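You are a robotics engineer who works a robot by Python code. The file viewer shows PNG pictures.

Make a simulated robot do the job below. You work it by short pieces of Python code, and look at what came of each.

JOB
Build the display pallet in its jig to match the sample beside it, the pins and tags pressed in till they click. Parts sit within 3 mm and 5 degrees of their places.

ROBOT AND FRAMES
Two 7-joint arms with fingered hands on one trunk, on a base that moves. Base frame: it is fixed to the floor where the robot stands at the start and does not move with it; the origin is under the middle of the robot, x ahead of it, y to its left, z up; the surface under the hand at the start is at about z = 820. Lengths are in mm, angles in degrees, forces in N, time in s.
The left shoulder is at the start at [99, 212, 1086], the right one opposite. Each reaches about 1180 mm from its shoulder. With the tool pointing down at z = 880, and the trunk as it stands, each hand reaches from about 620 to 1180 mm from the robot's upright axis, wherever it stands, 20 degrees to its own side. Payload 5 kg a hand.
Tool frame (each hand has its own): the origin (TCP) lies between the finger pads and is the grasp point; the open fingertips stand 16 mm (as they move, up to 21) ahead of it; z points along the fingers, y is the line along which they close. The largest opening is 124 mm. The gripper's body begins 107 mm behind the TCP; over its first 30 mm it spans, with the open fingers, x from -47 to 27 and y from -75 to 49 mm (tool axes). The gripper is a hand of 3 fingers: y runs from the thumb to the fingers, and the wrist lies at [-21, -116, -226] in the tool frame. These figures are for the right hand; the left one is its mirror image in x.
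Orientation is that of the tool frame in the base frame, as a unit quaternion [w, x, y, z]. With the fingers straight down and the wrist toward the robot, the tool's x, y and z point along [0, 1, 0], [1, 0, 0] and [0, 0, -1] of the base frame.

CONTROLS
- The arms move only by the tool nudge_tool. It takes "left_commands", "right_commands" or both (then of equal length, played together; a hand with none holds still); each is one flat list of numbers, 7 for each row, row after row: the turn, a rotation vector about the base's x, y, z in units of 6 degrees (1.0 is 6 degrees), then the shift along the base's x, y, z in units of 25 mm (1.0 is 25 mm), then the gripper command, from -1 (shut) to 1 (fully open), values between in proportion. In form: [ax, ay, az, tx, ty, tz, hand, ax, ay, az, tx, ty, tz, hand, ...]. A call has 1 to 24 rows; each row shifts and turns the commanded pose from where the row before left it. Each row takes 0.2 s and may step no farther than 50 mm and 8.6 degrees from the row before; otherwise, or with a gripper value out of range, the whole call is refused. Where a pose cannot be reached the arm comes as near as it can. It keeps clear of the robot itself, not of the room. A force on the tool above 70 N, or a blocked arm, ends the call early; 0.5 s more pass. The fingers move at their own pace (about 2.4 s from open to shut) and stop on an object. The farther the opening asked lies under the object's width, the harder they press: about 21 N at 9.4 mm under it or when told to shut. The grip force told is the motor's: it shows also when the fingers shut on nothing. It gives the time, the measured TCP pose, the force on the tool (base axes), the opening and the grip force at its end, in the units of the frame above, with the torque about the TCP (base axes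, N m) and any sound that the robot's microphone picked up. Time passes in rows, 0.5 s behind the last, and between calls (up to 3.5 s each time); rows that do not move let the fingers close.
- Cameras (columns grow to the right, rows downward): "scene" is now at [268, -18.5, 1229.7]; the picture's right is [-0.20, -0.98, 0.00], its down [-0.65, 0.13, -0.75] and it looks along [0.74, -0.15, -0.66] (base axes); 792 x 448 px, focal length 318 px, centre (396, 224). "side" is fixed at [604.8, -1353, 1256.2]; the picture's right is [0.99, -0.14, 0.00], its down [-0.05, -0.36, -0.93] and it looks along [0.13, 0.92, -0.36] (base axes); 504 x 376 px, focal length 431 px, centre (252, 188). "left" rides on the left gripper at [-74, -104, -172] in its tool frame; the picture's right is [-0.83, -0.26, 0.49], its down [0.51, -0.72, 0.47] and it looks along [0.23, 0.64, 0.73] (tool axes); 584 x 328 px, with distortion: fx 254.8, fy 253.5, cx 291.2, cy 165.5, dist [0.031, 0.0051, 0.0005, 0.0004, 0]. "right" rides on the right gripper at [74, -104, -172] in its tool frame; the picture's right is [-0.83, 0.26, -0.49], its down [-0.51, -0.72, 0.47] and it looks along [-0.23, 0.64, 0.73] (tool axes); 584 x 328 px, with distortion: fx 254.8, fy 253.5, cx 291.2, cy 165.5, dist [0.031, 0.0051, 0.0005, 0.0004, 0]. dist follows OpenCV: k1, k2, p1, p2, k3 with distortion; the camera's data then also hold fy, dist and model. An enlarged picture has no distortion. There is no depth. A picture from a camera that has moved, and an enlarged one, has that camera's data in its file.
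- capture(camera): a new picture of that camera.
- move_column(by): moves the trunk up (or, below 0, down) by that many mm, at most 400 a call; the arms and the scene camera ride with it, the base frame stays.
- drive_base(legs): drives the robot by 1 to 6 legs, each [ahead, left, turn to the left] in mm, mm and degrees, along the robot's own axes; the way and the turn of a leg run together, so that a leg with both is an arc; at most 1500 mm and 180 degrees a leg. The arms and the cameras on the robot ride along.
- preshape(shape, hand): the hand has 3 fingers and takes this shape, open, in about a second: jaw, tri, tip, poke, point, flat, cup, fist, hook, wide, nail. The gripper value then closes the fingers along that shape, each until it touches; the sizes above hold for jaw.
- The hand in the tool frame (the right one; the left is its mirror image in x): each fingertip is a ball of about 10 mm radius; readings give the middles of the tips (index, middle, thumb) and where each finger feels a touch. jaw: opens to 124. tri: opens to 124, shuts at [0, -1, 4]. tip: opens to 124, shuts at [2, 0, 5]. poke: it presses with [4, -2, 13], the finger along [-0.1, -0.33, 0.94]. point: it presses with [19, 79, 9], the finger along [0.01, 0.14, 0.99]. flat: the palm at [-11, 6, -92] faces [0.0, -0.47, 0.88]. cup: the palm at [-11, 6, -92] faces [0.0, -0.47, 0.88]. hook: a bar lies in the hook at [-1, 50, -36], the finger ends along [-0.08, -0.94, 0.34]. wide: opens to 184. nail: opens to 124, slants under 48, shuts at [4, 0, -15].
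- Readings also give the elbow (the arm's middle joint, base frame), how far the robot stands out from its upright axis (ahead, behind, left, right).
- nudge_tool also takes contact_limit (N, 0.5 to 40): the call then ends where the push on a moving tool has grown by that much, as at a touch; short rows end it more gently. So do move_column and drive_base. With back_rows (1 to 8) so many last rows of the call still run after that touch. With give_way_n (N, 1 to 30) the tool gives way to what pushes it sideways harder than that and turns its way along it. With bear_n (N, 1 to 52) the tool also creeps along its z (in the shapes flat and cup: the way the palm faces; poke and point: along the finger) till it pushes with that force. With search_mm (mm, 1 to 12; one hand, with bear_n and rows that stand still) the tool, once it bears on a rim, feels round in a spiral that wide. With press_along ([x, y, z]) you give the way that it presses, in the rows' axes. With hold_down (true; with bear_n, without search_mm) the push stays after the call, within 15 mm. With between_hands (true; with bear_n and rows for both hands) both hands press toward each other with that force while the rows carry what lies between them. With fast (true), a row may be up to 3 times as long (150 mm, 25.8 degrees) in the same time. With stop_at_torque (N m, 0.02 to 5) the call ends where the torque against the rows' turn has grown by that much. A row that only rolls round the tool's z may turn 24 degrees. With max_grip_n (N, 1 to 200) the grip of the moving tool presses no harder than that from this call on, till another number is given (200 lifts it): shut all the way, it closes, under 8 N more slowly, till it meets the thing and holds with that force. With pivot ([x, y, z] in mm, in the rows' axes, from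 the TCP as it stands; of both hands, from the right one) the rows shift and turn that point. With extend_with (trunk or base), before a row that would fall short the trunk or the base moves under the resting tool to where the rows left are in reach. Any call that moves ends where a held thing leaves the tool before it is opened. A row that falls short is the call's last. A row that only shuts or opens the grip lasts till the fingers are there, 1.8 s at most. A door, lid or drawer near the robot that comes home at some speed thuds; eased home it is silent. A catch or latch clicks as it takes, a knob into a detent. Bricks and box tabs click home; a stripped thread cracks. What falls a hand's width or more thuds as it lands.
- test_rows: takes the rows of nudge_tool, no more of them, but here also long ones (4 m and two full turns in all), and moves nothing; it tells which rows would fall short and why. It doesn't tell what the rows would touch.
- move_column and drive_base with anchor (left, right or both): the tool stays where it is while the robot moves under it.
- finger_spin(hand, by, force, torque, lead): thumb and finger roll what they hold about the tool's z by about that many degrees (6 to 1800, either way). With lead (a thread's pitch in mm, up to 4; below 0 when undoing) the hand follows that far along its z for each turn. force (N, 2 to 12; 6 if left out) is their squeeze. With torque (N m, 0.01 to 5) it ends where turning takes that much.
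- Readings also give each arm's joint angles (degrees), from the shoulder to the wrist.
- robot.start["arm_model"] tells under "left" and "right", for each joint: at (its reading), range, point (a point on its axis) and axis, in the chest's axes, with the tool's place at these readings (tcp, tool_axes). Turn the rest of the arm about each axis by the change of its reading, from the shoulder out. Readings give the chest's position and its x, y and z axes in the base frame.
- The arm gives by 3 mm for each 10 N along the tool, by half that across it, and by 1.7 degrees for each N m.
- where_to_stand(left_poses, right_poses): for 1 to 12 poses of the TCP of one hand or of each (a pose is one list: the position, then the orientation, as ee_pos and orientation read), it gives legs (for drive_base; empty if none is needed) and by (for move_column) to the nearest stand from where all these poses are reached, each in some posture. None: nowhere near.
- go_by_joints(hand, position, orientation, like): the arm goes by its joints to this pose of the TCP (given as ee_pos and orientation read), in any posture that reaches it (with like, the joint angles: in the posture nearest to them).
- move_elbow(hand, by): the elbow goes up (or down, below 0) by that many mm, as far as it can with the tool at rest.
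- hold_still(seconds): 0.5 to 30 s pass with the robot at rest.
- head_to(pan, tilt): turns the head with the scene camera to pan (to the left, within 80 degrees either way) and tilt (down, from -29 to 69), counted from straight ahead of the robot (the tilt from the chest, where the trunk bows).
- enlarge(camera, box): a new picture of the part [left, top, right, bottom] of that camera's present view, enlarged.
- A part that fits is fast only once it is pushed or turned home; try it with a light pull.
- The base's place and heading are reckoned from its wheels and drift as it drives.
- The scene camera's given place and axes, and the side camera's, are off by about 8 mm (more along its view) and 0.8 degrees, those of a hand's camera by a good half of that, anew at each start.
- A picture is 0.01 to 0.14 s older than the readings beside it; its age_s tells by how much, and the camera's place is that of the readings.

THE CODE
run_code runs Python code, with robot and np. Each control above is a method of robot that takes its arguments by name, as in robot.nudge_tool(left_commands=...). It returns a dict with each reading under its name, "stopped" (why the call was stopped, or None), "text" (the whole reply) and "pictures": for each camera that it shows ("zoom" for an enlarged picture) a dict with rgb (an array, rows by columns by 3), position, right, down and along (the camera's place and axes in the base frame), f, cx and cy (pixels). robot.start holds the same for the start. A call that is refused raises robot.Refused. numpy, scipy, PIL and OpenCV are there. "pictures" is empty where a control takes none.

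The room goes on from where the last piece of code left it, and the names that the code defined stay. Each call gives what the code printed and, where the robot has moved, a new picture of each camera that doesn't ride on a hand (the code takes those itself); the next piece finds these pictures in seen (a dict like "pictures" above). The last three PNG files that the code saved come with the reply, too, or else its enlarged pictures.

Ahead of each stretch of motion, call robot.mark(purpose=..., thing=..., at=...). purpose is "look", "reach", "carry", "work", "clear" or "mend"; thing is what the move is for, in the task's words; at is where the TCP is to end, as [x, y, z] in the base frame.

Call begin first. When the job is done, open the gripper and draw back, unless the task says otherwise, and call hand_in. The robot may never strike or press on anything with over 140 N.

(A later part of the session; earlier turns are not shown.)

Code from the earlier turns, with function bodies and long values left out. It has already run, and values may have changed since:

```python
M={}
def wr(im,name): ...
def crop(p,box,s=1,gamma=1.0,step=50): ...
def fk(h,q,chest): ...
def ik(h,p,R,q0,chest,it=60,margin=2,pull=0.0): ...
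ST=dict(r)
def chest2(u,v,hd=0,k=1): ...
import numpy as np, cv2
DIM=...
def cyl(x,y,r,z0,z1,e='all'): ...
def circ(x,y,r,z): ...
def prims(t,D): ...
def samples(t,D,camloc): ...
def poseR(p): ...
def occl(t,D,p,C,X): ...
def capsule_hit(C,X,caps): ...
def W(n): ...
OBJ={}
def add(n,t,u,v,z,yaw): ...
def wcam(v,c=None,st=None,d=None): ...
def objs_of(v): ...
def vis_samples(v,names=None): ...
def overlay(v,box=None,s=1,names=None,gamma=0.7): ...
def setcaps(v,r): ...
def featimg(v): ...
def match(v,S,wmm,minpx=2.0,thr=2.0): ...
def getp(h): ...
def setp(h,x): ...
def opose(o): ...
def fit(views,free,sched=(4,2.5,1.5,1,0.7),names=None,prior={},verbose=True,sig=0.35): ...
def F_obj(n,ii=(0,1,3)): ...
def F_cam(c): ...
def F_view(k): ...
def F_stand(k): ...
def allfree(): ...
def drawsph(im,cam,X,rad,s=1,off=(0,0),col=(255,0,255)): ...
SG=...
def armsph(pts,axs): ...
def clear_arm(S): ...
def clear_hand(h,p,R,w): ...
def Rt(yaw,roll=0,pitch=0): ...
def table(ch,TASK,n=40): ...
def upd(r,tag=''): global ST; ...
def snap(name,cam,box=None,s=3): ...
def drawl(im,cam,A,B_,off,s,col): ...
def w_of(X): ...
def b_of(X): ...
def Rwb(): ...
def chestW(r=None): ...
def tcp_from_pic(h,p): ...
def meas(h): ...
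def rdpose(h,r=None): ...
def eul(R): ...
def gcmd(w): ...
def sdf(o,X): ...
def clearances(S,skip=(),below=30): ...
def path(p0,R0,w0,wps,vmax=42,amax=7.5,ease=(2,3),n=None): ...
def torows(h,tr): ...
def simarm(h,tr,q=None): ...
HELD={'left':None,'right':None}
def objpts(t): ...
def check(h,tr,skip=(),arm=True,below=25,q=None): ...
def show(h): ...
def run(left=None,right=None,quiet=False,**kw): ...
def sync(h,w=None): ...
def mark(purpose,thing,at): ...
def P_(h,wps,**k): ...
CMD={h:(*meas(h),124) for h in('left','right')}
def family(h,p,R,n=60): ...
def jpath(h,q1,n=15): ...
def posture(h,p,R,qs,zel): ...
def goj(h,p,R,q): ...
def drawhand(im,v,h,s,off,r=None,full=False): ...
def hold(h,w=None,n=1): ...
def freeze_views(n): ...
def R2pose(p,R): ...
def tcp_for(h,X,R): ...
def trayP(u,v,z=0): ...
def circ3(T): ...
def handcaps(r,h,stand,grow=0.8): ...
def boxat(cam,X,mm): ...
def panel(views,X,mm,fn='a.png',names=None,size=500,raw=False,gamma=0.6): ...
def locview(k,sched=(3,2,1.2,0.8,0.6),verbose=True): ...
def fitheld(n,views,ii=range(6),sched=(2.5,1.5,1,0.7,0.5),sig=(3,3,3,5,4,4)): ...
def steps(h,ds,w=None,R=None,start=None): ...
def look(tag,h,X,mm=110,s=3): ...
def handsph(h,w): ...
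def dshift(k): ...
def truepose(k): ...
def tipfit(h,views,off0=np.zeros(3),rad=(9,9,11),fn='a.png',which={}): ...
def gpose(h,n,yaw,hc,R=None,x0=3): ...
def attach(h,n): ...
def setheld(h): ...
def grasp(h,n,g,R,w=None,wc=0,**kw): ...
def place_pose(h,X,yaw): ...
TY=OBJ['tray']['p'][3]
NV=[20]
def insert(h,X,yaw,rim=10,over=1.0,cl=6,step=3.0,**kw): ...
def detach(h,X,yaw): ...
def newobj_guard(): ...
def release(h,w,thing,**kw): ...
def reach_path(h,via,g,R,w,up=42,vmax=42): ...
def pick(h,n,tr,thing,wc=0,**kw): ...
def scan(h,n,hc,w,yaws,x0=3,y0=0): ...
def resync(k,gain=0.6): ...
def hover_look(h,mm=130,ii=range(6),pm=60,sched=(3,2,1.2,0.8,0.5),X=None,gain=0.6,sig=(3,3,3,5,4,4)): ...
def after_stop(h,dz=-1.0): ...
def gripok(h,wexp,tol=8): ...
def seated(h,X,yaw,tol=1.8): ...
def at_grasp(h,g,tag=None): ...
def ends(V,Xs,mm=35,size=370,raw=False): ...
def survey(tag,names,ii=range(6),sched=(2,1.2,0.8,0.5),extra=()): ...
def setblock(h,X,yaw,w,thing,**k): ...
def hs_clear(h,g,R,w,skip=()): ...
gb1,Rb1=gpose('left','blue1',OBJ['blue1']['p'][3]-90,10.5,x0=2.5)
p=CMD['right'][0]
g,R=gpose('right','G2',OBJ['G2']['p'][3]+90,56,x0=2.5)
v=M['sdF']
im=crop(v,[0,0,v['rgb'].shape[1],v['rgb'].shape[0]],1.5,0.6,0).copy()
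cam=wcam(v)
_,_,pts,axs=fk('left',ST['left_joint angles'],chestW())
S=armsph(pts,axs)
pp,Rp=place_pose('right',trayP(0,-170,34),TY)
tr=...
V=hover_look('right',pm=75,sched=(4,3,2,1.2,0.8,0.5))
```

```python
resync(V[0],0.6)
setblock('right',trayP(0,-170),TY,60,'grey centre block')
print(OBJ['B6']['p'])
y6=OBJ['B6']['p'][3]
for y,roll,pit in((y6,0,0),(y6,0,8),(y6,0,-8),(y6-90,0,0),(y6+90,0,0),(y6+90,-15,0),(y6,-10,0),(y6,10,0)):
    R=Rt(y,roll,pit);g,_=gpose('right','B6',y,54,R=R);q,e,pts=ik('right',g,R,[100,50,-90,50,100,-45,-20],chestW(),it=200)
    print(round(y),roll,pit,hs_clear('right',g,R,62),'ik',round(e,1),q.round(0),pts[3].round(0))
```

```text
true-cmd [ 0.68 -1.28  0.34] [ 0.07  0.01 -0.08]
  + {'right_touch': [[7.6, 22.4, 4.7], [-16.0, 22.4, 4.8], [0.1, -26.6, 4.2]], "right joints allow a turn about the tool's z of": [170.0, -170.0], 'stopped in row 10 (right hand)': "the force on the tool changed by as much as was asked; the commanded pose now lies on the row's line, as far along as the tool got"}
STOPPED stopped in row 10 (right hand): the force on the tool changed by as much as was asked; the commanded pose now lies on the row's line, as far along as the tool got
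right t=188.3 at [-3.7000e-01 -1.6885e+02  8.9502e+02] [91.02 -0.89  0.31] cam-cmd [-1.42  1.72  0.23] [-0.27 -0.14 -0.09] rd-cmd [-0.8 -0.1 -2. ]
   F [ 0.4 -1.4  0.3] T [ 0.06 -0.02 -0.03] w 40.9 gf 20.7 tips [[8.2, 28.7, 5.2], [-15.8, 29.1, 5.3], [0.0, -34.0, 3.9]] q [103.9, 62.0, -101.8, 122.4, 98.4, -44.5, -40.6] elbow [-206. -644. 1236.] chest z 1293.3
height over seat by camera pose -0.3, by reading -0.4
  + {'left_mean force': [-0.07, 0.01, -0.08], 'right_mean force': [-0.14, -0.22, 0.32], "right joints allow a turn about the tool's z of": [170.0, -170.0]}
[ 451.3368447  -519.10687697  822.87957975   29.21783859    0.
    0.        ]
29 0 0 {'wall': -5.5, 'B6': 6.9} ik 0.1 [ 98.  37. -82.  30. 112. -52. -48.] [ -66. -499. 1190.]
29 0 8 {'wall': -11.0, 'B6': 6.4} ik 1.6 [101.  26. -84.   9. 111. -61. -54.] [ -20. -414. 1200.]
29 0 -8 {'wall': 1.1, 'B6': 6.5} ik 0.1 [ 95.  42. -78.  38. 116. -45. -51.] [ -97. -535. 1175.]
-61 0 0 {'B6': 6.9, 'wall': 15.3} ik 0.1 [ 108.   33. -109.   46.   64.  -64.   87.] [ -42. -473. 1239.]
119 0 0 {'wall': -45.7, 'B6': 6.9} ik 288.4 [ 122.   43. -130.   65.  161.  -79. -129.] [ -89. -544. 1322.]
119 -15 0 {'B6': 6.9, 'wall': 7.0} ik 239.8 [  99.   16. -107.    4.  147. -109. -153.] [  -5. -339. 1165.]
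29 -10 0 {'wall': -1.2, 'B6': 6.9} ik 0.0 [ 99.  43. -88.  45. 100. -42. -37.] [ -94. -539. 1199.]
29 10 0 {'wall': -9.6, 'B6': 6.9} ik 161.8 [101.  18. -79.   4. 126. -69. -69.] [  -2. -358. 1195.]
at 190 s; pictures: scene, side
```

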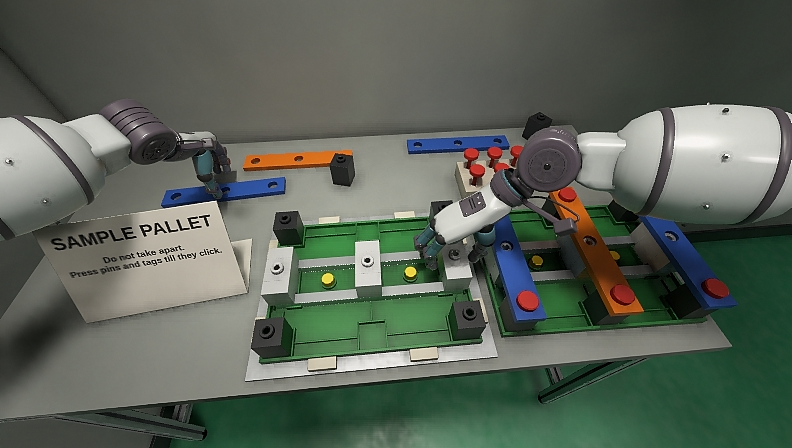

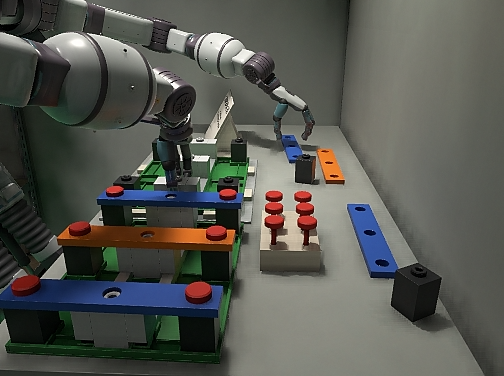

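```python
p=CMD['right'][0];g,R=gpose('right','B6',y6-90,56)
tr=reach_path('right',[(p+[0,0,42],CMD['right'][1],60),([90,-235,985],Rt(55),64),([290,-420,985],Rt(-30),64),(g+[-25,14,68],R,64)],g,R,64,up=38)
check('right',tr)
```

```text
right 28 rows; hand {'G2': 5.1, 'B6': 7.9, 'wall': 15.1, 'sP1': 19.4, 'sG1': 24.0} end width 64
  arm {} err 0.1 q [104.  34. -97.  46.  55. -68.  85.] elbow [ -49. -479. 1214.]
  other arm 395
at 190 s; pictures: none, as the robot has not moved
```

```python
tr=P_('right',[(p+[0,0,42],CMD['right'][1],60),([90,-235,985],Rt(55),64),([290,-420,985],Rt(-30),64),(g+[-25,14,68],R,64),(g+[0,0,38],R,64)],amax=8.4,vmax=46,ease=(1.5,1.5))
print(len(tr));mark('reach','corner block',g);run(right=tr)
tr=P_('right',[(g,R,64)],vmax=16,ease=(1,2));pick('right','B6',tr,'corner block')
assert gripok('right',43)
pp,Rp=place_pose('right',trayP(120,0,22),TY+90*round((OBJ['B6']['p'][3]+61-TY)/90));print(eul(Rp))
tr=P_('right',[(g+[-3,1,30],R,0),(g+[-40,70,110],None,0),([300,-230,1010],None,0),(pp+[25,-30,55],Rp,0),(pp+[2,-2,20],Rp,0),(pp,Rp,0)],ease=(2,4.5),vmax=44)
check('right',tr)
```

```text
22
  + {"right joints allow a turn about the tool's z of": [30.0, -100.0]}
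right t=194.8 at [ 453.01 -517.75  925.79] [-60.64   0.1    0.22] cam-cmd [-0.94 -0.1   4.21] [0.24 0.02 0.14] rd-cmd [-1.8 -1.   1. ]
   F [-0.5 -0.4 -0.6] T [-0.01 -0.02  0.  ] w 63.4 gf 0.0 tips [[8.5, 41.8, 4.5], [-16.6, 42.2, 4.8], [-0.5, -42.1, 3.1]] q [105.4, 35.7, -95.1, 48.6, 54.3, -71.4, 83.7] elbow [ -55. -490. 1232.] chest z 1294.6
  + {'right_touch': [[8.7, 23.8, 4.8], [-15.3, 22.0, 4.5], [0.7, -25.6, 4.2]], "right joints allow a turn about the tool's z of": [30.0, -90.0]}
right t=197.3 at [ 452.53 -517.49  886.05] [-6.072e+01  6.000e-02  1.600e-01] cam-cmd [-1.43  0.16  2.47] [0.17 0.03 0.06] rd-cmd [-1.9  0.8  1.8]
   F [-0.1  0.1  0.5] T [-0.01 -0.   -0.01] w 42.2 gf 20.6 tips [[8.5, 30.4, 4.9], [-16.5, 29.3, 4.7], [0.5, -34.4, 2.9]] q [102.5, 34.5, -94.6, 46.4, 53.2, -69.0, 84.4] elbow [ -50. -480. 1209.] chest z 1294.6
held B6 [-3.  -0.  60.7]
[ 0.18 -0.   -0.  ]
right 20 rows; hand {'wall': 18.3} end width 42
  held {'table': 3.6, 'tray': 11.7}
  arm {} err 0.1 q [ 104.   31. -100.  118.   40.  -82.   95.] elbow [ -35. -454. 1219.]
  other arm 240
  test: every row is in reach
at 197 s; pictures: scene, side
```

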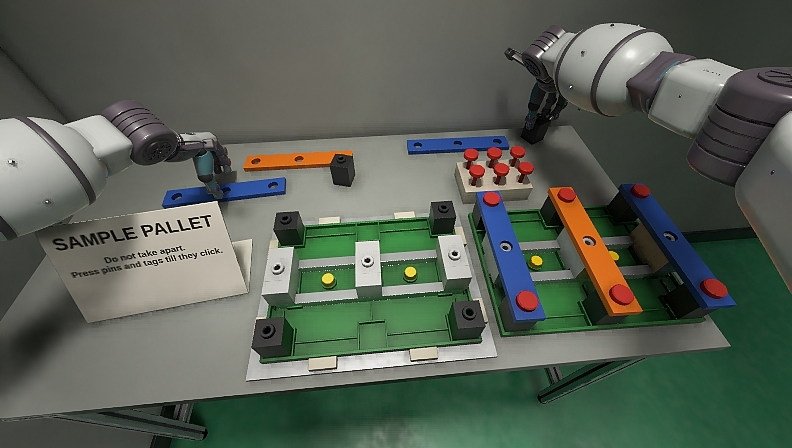

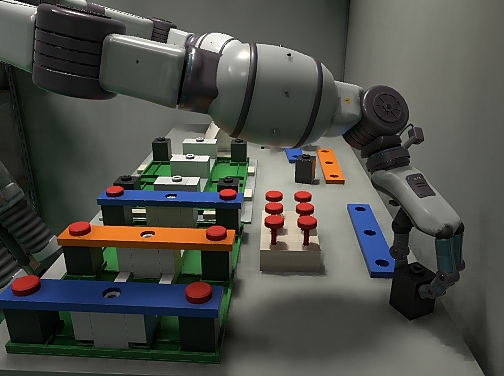

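```python
dd=np.array([-1.2,0.6,2.8]);c=CMD['right'];CMD['right']=(c[0]+dd,c[1],c[2]);HELD['right']['p'][2]+=2.8;g=CMD['right'][0]
pp,Rp=place_pose('right',trayP(120,0,22),TY+90*round((OBJ['B6']['p'][3]+61-TY)/90));YB6=TY+90*round((OBJ['B6']['p'][3]+61-TY)/90)
tr=P_('right',[(g+[-3,1,30],R,0),(g+[-40,70,110],None,0),([300,-230,1010],None,0),(pp+[25,-30,55],Rp,0),(pp+[2,-2,20],Rp,0),(pp,Rp,0)],ease=(2,4.5),vmax=44)
mark('carry','corner block',pp-[0,0,22])
run(right=tr)
V=hover_look('right',gain=0.5);print('target',trayP(120,0).round(2),YB6)
```

```text
+ {'right_touch': [[8.6, 23.0, 5.2], [-15.5, 21.9, 4.8], [-0.9, -26.5, 2.8]], "right joints allow a turn about the tool's z of": [90.0, -250.0]}
right t=201.8 at [120.39   3.62 919.13] [ 0.34 -0.14  0.26] cam-cmd [-0.95  1.58 -0.93] [-0.14  0.26  0.17] rd-cmd [-1.8  0.2 -3.1]
   F [ 0.8 -0.6 -1.3] T [-0.01 -0.04  0.01] w 41.4 gf 21.3 tips [[8.9, 28.9, 5.8], [-16.5, 29.3, 4.7], [-1.4, -33.2, 3.0]] q [105.0, 30.6, -100.4, 118.4, 40.0, -82.2, 94.9] elbow [ -35. -453. 1223.] chest z 1294.3
r46 [-0.09  0.02  0.02  0.59  0.68  0.5 ] world shift [-0.01 -0.96 -0.39] {'tray': (235, 0.18), 'B2': (96, 0.12), 'B3': (122, 0.15), 'B4': (46, 0.17), 'G3': (26, 0.26), 'blue1': (93, 0.05), 'orange': (95, 0.06), 'rail1': (36, 0.27), 'holder': (24, 0.24)}
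true-cmd [-1.21  0.43 -1.4 ] [-0.17  0.31  0.1 ]
obj B6 118.95(0.16) 0.53(0.14) 855.89(0.18) 88.62(0.19) 0.35(0.21) -0.34(0.17)
{'r46': (78, 80, 0.09), 'sc46': (42, 42, 0.18), 'sd46': (95, 96, 0.18)}
in hand [-1.74 -0.84 62.78]
target [121.35  -0.97 834.56] 90.1760884306232
at 202 s; pictures: scene, side, a.png
```

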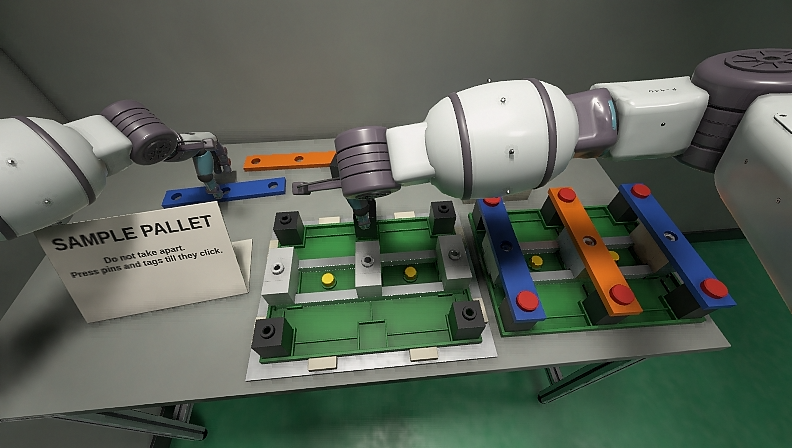

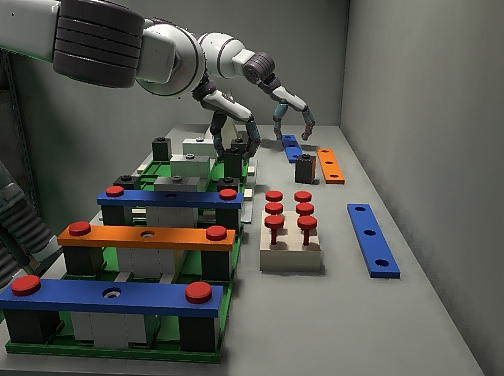

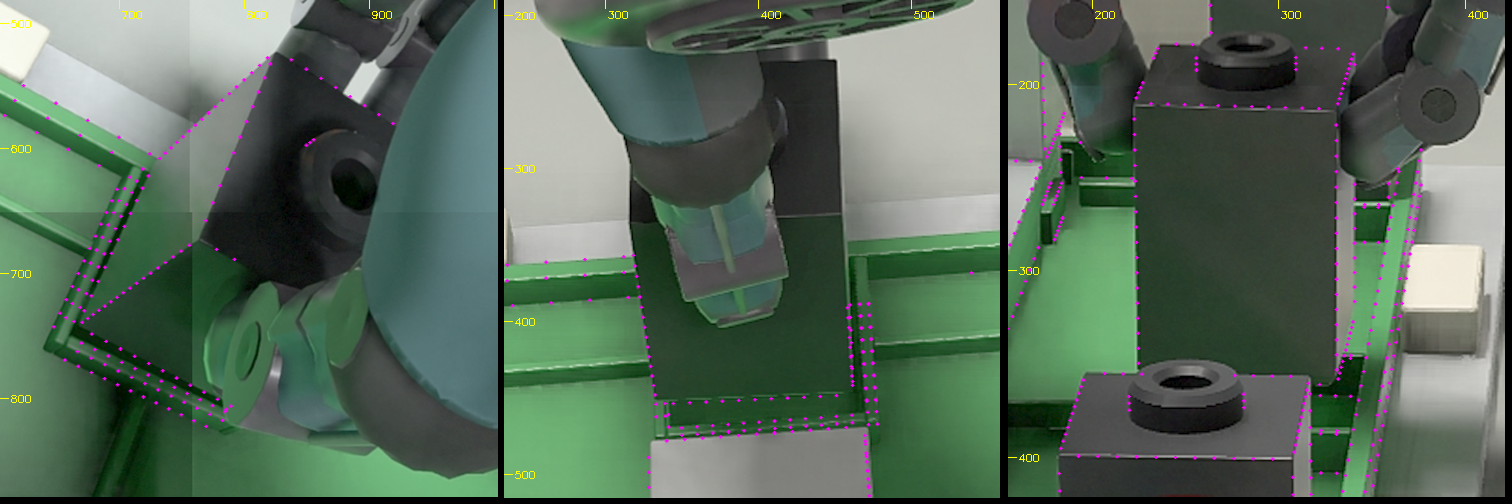

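```python
setblock('right',trayP(120,0),YB6,62,'corner block')
p=CMD['right'][0];gb2,Rb2=gpose('right','blue2',OBJ['blue2']['p'][3]-90,10.5,x0=2.5)
print(hs_clear('right',gb2,Rb2,68))
trR=P_('right',[(p+[0,0,42],CMD['right'][1],62),([215,-70,968],None,68),([370,-235,965],None,68),(gb2+[-4,3,80],Rb2,68),(gb2+[0,0,35],Rb2,68)],ease=(2,3.5))
check('right',trR)
```

```text
+ {'right_touch': [[9.7, 23.7, 4.8], [-16.5, 22.0, 5.1], [-0.5, -26.0, 2.3]], "right joints allow a turn about the tool's z of": [90.0, -70.0]}
right t=203.6 at [122.29   1.5  898.41] [ 2.06 -0.3  -0.17] cam-cmd [0.2  0.13 1.59] [ 0.23 -0.13  0.24] rd-cmd [-0.2 -1.  -1.6]
   F [-0.6  0.4  3.1] T [-0.05 -0.06  0.02] w 41.6 gf 20.9 tips [[8.1, 29.2, 4.5], [-16.5, 29.3, 4.7], [-0.1, -33.5, 2.9]] q [104.5, 30.8, -102.1, 117.7, 37.9, -79.8, 94.2] elbow [ -33. -453. 1213.] chest z 1291.7
height over seat by camera pose 1.1, by reading -0.0
  + {'left_mean force': [-0.36, 0.17, 0.06], 'right_mean force': [0.01, 0.13, 0.27], "right joints allow a turn about the tool's z of": [90.0, -70.0]}
{'table': -0.1, 'blue2': 7.7, 'wall': 12.2}
right 16 rows; hand {'B6': 6.1, 'wall': 12.2, 'G3': 14.3} end width 68
  arm {} err 0.0 q [104.  37. -99.  69.  60. -46.  49.] elbow [ -60. -500. 1217.]
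  other arm 237
  test: every row is in reach
at 205 s; pictures: scene, side
```

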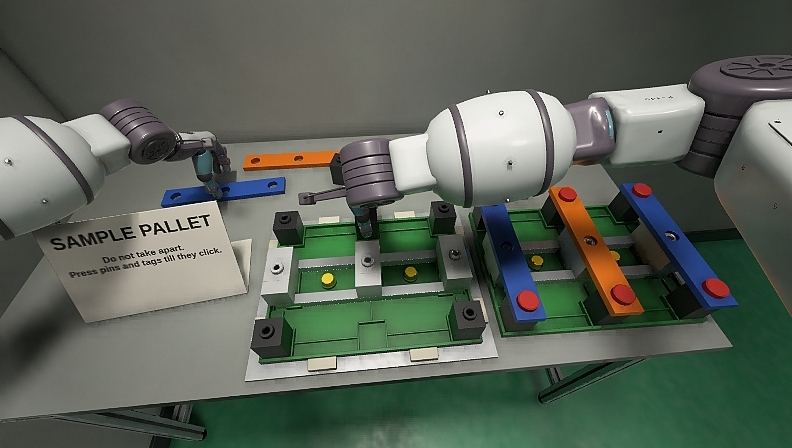

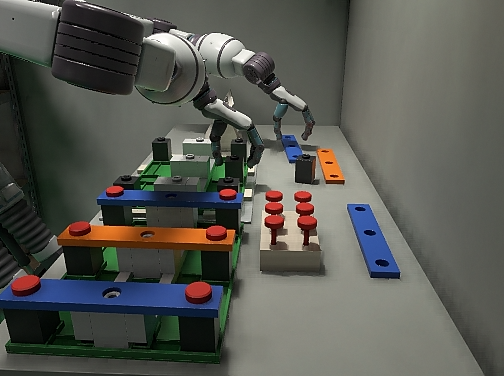

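```python
mark('reach','blue plank',gb2+[0,0,35]);run(right=trR)
V=survey('47',['B2','G1','B1','B6','G3','B4','G2','B5'])
wr(overlay(M[V[0]],None,1),'a.png')
NV[0]=47;NV[0]+=1;k='l%d'%NV[0];snap(k,'left',None,3);locview(k);resync(k,0.7)
wr(overlay(M[k],None,0.8),'b.png')
```

```text
+ {"right joints allow a turn about the tool's z of": [100.0, -80.0]}
right t=208.9 at [ 432.1  -273.73  871.89] [-0.45 -0.2  -0.07] cam-cmd [ 0.59  2.62 -1.19] [-0.2  -0.06  0.38] rd-cmd [ 0.6  0.4 -2.4]
   F [ 0.6 -0.3 -0.1] T [-0.04  0.03 -0.01] w 66.3 gf 0.0 tips [[9.4, 43.2, 5.1], [-14.5, 43.4, 5.4], [0.0, -45.1, 2.5]] q [103.8, 36.9, -97.9, 69.5, 59.7, -46.4, 48.2] elbow [ -61. -497. 1212.] chest z 1291.3
B2 in tray [119.77 169.92   0.44] yaw 0.14 tilt [ 0.25 -0.19] {'sc': (95, 0.09), 'sd': (51, 0.07)}
G1 in tray [ -0.45 170.16   0.53] yaw 0.07 tilt [0.17 0.02] {'sc': (147, 0.09), 'sd': (117, 0.09)}
B1 in tray [-119.91  170.59    0.52] yaw 0.51 tilt [-0.07  0.2 ] {'sc': (99, 0.06), 'sd': (89, 0.09)}
B6 in tray [119.95  -0.16   0.44] yaw -0.18 tilt [-0.12 -0.03] {'sc': (107, 0.1), 'sd': (88, 0.14)}
G3 in tray [-0.14  0.21  0.51] yaw -0.56 tilt [0.32 0.01] {'sc': (166, 0.12), 'sd': (125, 0.08)}
B4 in tray [ 120.   -170.12    0.42] yaw 0.00 tilt [ 0.05 -0.17] {'sc': (96, 0.06), 'sd': (61, 0.12)}
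G2 in tray [  -0.38 -169.2     0.5 ] yaw -0.02 tilt [0.16 0.03] {'sc': (155, 0.11), 'sd': (90, 0.05)}
B5 in tray [-119.59 -170.26    0.68] yaw -0.32 tilt [-0.06 -0.07] {'sc': (99, 0.07), 'sd': (61, 0.07)}
l48 [ 0.09  0.04  0.03 -0.77 -0.55  0.12] world shift [0.64 0.44 0.55] {'blue1': (179, 0.07), 'orange': (176, 0.1)}
true-cmd [-1.07 -1.81  0.86] [ 0.11 -0.16 -0.01]
at 209 s; pictures: scene, side, a.png, b.png
```

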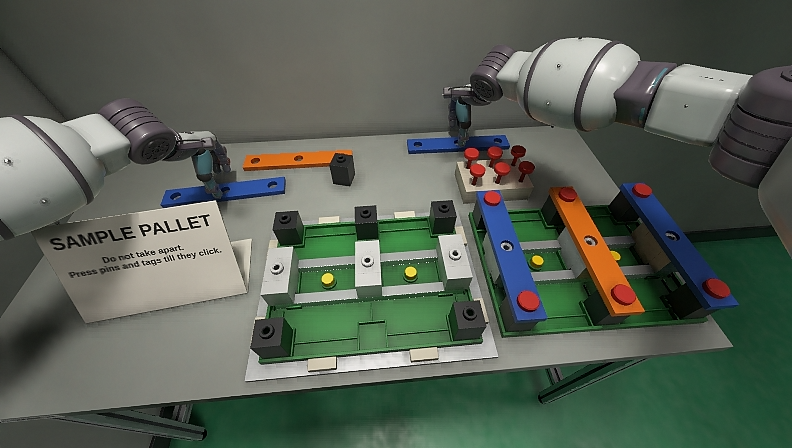

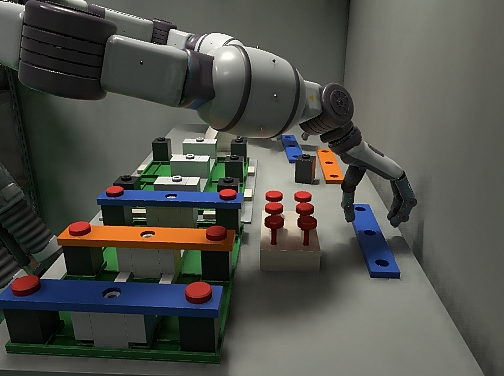

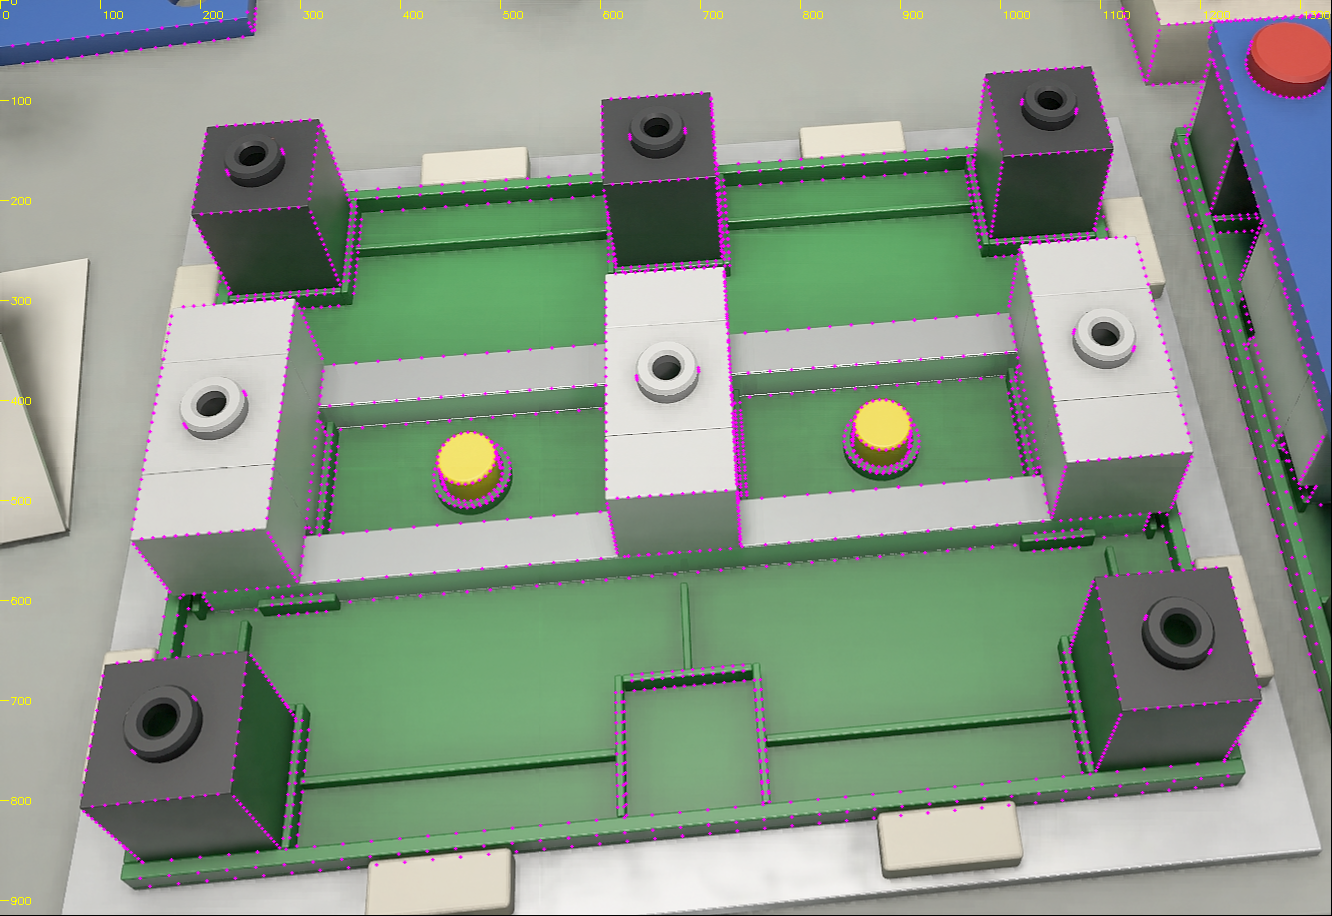

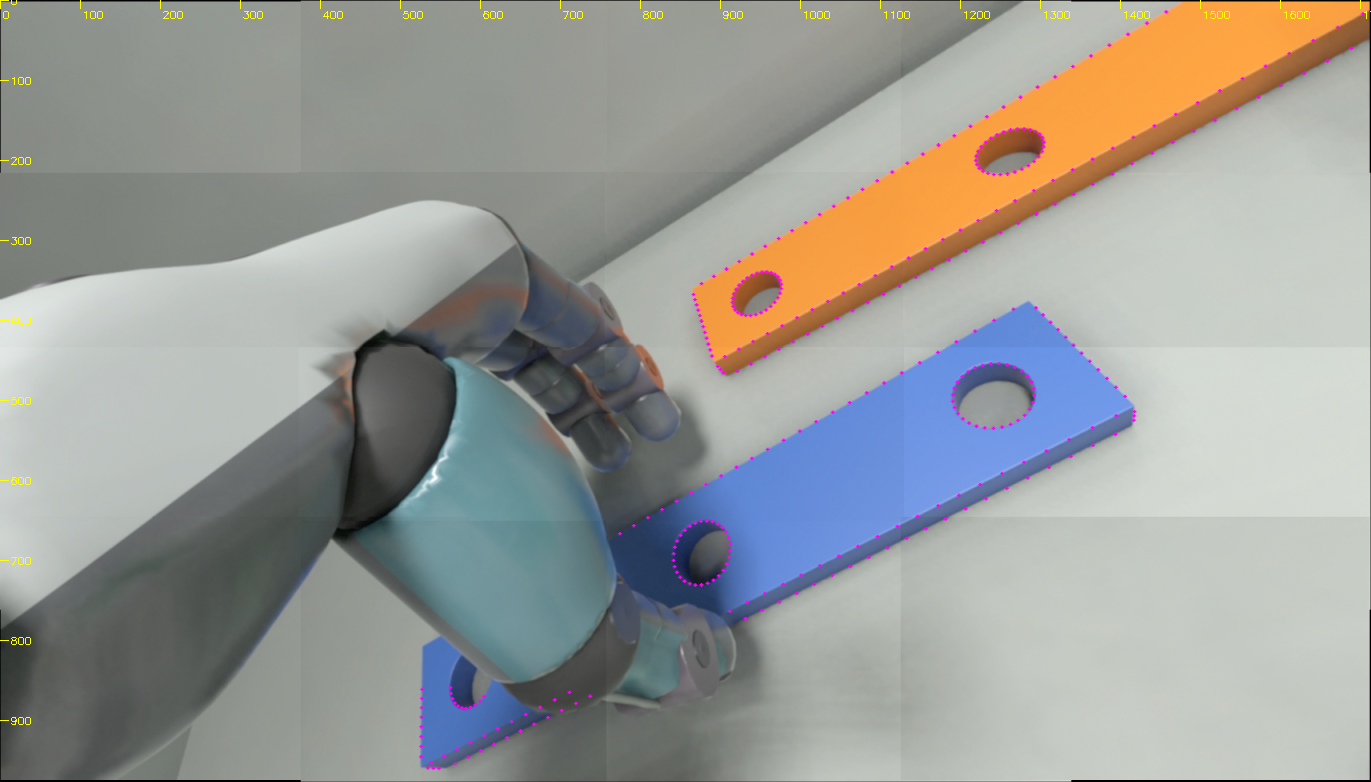

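```python
np.set_printoptions(suppress=True,linewidth=170)
for n,o in OBJ.items(): print(n,o['t'],o['p'].round(1),{k:v for k,v in o.items() if k not in('t','p')})
print(DIM)
for h in('left','right'): print(h,CMD[h][0].round(1),np.round(eul(CMD[h][1]),1),CMD[h][2],'meas',meas(h)[0].round(1))
print(gb1,eul(Rb1),gb2,eul(Rb2))
print(ST['text'] if 'text' in ST else ST.keys())
snap('t0','scene',None,2)
from PIL import Image
Image.fromarray(M['t0']['rgb']).save('a.png') if 'rgb' in M['t0'] else print(M['t0'].keys())
```

```text
tray tray [  1.3  -1.3 834.6   0.2   0.    0. ] {'on': False}
B1 block [-119.1  168.9  835.1  -89.3   -0.1    0.2] {'on': False, 'held': False}
B2 block [120.6 169.  835.    0.3   0.2  -0.2] {'on': False, 'held': False}
B3 block [317.1  57.  822.9 -16.4   0.    0. ] {'on': True}
B4 block [ 121.9 -171.1  835.     0.2    0.1   -0.2] {'on': False, 'held': False}
B5 block [-117.7 -172.   835.2   89.9   -0.1   -0.1] {'on': False, 'held': False}
B6 block [121.3  -1.1 835.   90.   -0.1  -0. ] {'on': False, 'held': False}
G1 tee [  0.4 168.8 835.1   0.2   0.2   0. ] {'on': False, 'held': False}
G2 tee [   1.5 -170.5  835.1    0.2    0.2    0. ] {'on': False, 'held': False}
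G3 tee [  1.2  -1.1 835.1  -0.4   0.3   0. ] {'on': False, 'held': False}
blue1 plank [290.9 363.1 822.9  94.7   0.    0. ] {'on': True}
orange plank [400.6 185.4 822.9  89.8   0.    0. ] {'on': True}
blue2 plank [ 431.5 -278.9  822.9   89.2    0.     0. ] {'on': True}
rail1 rail [ 40.5  -0.6 834.6   0.2   0.1  -0. ] {'on': False, 'held': False}
rail2 rail [-37.9  -2.3 834.5   0.2   0.    0.1] {'on': False, 'held': False}
tag1 tag [  1.1  83.9 835.5   0.    0.9  -0.5] {'on': False, 'held': False}
tag2 tag [  1.6 -86.2 835.4   0.    0.5  -0.1] {'on': False, 'held': False}
pNL pin [ 227.3 -270.8  906.4    0.     0.     0. ] {'on': False}
pNM pin [ 227.5 -330.8  906.3    0.     0.     0. ] {'on': False}
pNR pin [ 227.7 -390.9  906.3    0.     0.     0. ] {'on': False}
pFL pin [ 287.4 -270.6  906.4    0.     0.     0. ] {'on': False}
pFM pin [ 287.6 -330.6  906.3    0.     0.     0. ] {'on': False}
pFR pin [ 287.8 -390.7  906.4    0.     0.     0. ] {'on': False}
holder holder [ 257.5 -330.7  822.9    0.2    0.     0. ] {'on': True}
sign sign [ -5.  252.  822.9   7.    0.    0. ] {'on': True, 'skip': True}
sP1 plank [  11.4 -276.6  897.    -0.9    0.     0. ] {'on': False}
sF1 block [ 129.7 -276.2  829.    -1.     0.     0. ] {'on': False, 'skip': True}
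sN1 block [-109.8 -272.6  829.    -1.     0.     0. ] {'on': False, 'skip': True}
sG1 tee [  10.  -274.4  829.    -1.     0.     0. ] {'on': False, 'skip': True}
spF1 pin [ 131.5 -278.6  910.6    0.     0.     0. ] {'on': False}
spN1 pin [-108.6 -274.6  910.6    0.     0.     0. ] {'on': False}
sP2 plank [   8.6 -446.6  897.    -0.9    0.     0. ] {'on': False}
sF2 block [ 127.2 -445.5  829.    -1.     0.     0. ] {'on': False, 'skip': True}
sN2 block [-112.3 -441.3  829.    -1.     0.     0. ] {'on': False, 'skip': True}
sG2 tee [   7.5 -443.4  829.    -1.     0.     0. ] {'on': False, 'skip': True}
spF2 pin [ 128.6 -448.6  910.4    0.     0.     0. ] {'on': False}
spN2 pin [-111.5 -444.6  910.4    0.     0.     0. ] {'on': False}
sP3 plank [   5.8 -616.7  897.    -1.     0.     0. ] {'on': False}
sF3 block [ 124.4 -613.1  829.    -1.     0.     0. ] {'on': False, 'skip': True}
sN3 block [-115.3 -609.6  829.    -1.     0.     0. ] {'on': False, 'skip': True}
sG3 tee [   4.5 -611.4  829.    -1.     0.     0. ] {'on': False, 'skip': True}
spF3 pin [ 125.9 -618.8  910.5    0.     0.     0. ] {'on': False}
spN3 pin [-114.2 -614.7  910.5    0.     0.     0. ] {'on': False}
sTray tray [   7.7 -444.4  829.    -0.8    0.     0. ] {'on': False, 'skip': True}
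sT1 tag [  10.  -361.7  827.1    0.     0.     0. ] {'on': False}
sT2 tag [   6.9 -531.5  827.7    0.     0.     0. ] {'on': False}
sR1 rail [  46.  -445.   829.    -0.8    0.     0. ] {'on': False, 'skip': True}
sR2 rail [ -30.6 -444.   829.    -0.8    0.     0. ] {'on': False, 'skip': True}
{'zt': np.float64(822.879579753467), 'ph': np.float64(24.87089867723711), 'pw': np.float64(2.2537159646599956), 'pu': 120, 'pv': 170, 'hr': np.float64(10.082595717892945), 'ho': np.float64(10.39474101072211), 'ow': np.float64(5.195323716317219), 'ri': np.float64(12.592775378866923), 'ro': np.float64(15.656944300292576), 'rh': np.float64(6.064900336266414), 'bw': np.float64(47.62987793738844), 'bh': np.float64(69.1202878941449), 'sr': np.float64(11.844794631044126), 'sh': 6.0, 'hr_': 5.8, 'tl': np.float64(99.79492022344937), 'tw': np.float64(20.604123757351182), 'pl': 300, 'pwid': np.float64(51.95159536384016), 'pth': np.float64(13.308066328746623), 'phr': np.float64(12.616195386155855), 'rl': 370, 'rw': 20, 'rhh': 19.8, 'tr': np.float64(11.795757775674282), 'th': np.float64(18.30960866182664), 'hdr': np.float64(17.837620143286774), 'hdh': np.float64(12.000000000178838), 'shr': np.float64(4.8032709181411155), 'shl': 55.0, 'gd': np.float64(50.9554554555751), 'kl': 170, 'kw': 110, 'kh': np.float64(44.23270212824407)}
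left [290.4 359.3 873.7] [ 4.7  0.1 -0.1] 68 meas [289.2 358.6 873.4]
right [ 431.5 -276.4  873.1] [-0.8 -0.  -0. ] 68 meas [ 432.1 -273.7  871.9]
[291.14222189 360.57491532 838.07957975] [4.71 0.   0.  ] [ 431.51638282 -276.35045801  838.07957975] [-0.83  0.    0.  ]
time: 208.9
left_ee_pos: [945.8, 68.2, 870.8]
left_orientation: [0.0, 0.742, 0.67, 0.003]
left_wrist_force: [-0.6, -0.3, 0.0]
left_torque: [-0.01, 0.01, 0.0]
left_gripper_width: 65.7
left_gripper_force: 0.1
left_shape: jaw
left_fingertips: [[-9.0, 43.2, 4.3], [16.2, 43.7, 4.1], [0.0, -43.9, 2.9]]
left_joint angles: [91.2, 60.2, -82.7, 93.6, 49.8, -52.1, 50.9]
left_elbow: [501.4, 379.5, 1188.8]
right_ee_pos: [968.9, -580.5, 870.7]
right_orientation: [0.002, 0.773, 0.635, -0.002]
right_wrist_force: [0.5, -0.4, -0.1]
right_torque: [-0.03, 0.04, -0.01]
right_gripper_width: 66.3
right_gripper_force: 0.0
right_shape: jaw
right_fingertips: [[9.4, 43.2, 5.1], [-14.5, 43.4, 5.4], [0.0, -45.1, 2.5]]
right_joint angles: [103.8, 36.9, -97.9, 69.5, 59.7, -46.4, 48.2]
right_elbow: [443.0, -706.5, 1211.5]
right joints allow a turn about the tool's z of: [100.0, -80.0]
trunk travel left (down, up): [-474.0, 89.0]
robot x, y, heading: [77.7, -162.1, -10.7]
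stands out: [1035.0, 260.0, 692.0, 555.0]
chest position: [121.8, -169.7, 1291.3]
chest axes: [[0.904, -0.1705, -0.3921], [0.1853, 0.9827, -0.0001], [0.3853, -0.0726, 0.9199]]
head pan, tilt: [-5.0, 52.0]
at 209 s; pictures: a.png
```

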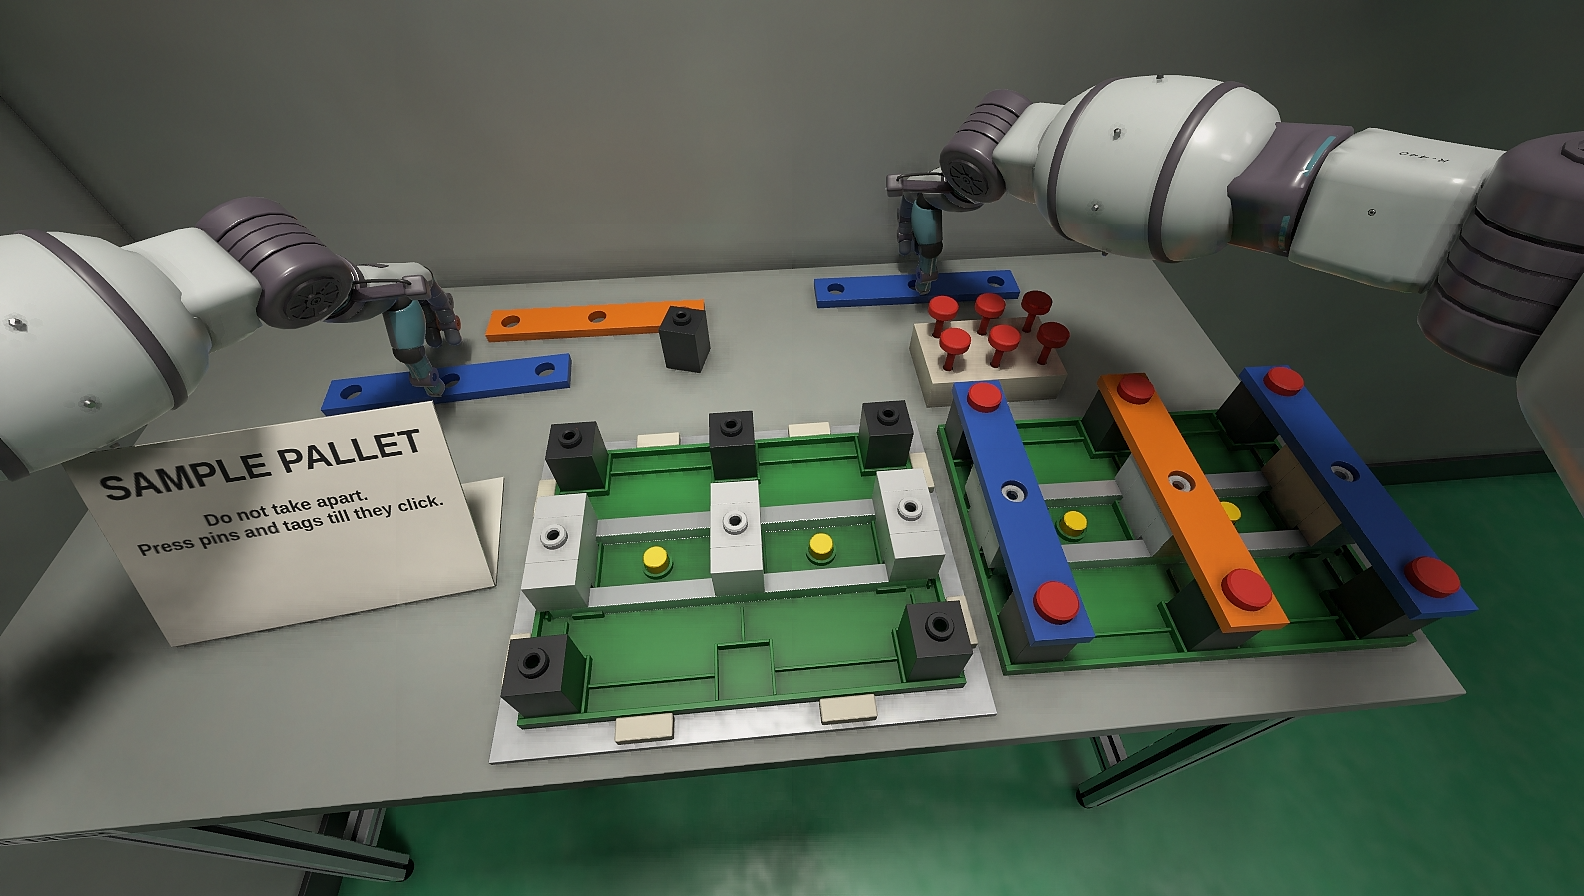

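```python
r=robot.enlarge(camera='scene',box=[560,180,750,330]);Image.fromarray(r['pictures']['zoom']['rgb']).save('a.png')
r=robot.enlarge(camera='side',box=boxat('side',np.array([[10,-611,860],[10,-270,860],[130,-611,900],[-120,-611,830]]),30));Image.fromarray(r['pictures']['zoom']['rgb']).save('b.png')
```

```text
at 209 s; pictures: a.png, b.png
```

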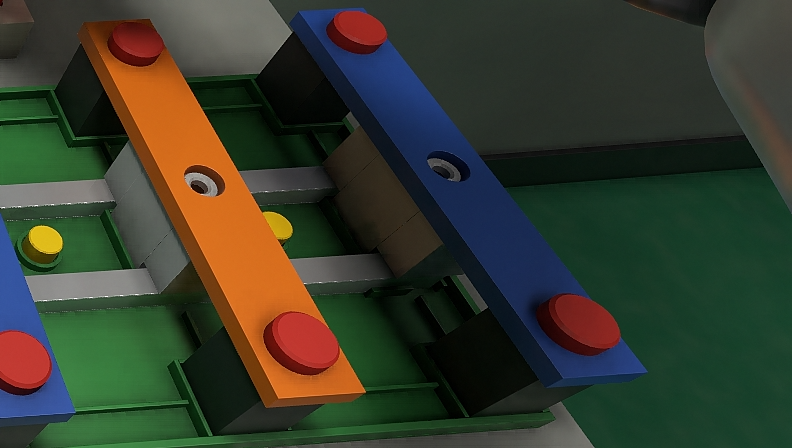

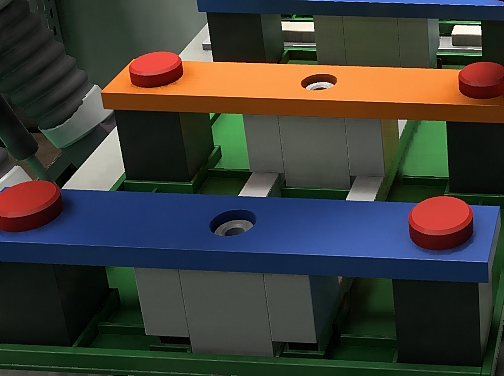

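```python
NV[0]+=1;kr='r'+str(NV[0]);snap(kr,'right',None,3);locview(kr);print(truepose(kr)[0].round(2),np.round(eul(truepose(kr)[1]),2))
kl='l'+str(NV[0]);snap(kl,'left',None,3);locview(kl);print(truepose(kl)[0].round(2),np.round(eul(truepose(kl)[1]),2))
print(meas('left')[0].round(2),meas('right')[0].round(2),rdpose('left')[0].round(2),rdpose('right')[0].round(2))
a=overlay(M[kl]);b=overlay(M[kr])
print(type(a),getattr(a,'shape',None))
wr(a,'a.png');wr(b,'b.png')
```

```text
r49 [-0.01  0.06  0.02  0.69 -0.38 -1.03] world shift [-0.21 -0.14  1.27] {'blue2': (183, 0.08)}
[ 431.92 -274.04  873.25] [-0.49 -0.23 -0.09]
l49 [ 0.09  0.04  0.03 -0.76 -0.54  0.13] world shift [0.63 0.44 0.54] {'blue1': (180, 0.07), 'orange': (176, 0.1)}
[290.07 358.76 873.93] [ 4.7   0.1  -0.17]
[289.16 358.56 873.36] [ 432.1  -273.73  871.89] [289.09 357.21 870.8 ] [ 432.15 -275.94  870.7 ]
<class 'numpy.ndarray'> (978, 1714, 3)
at 209 s; pictures: a.png, b.png
```

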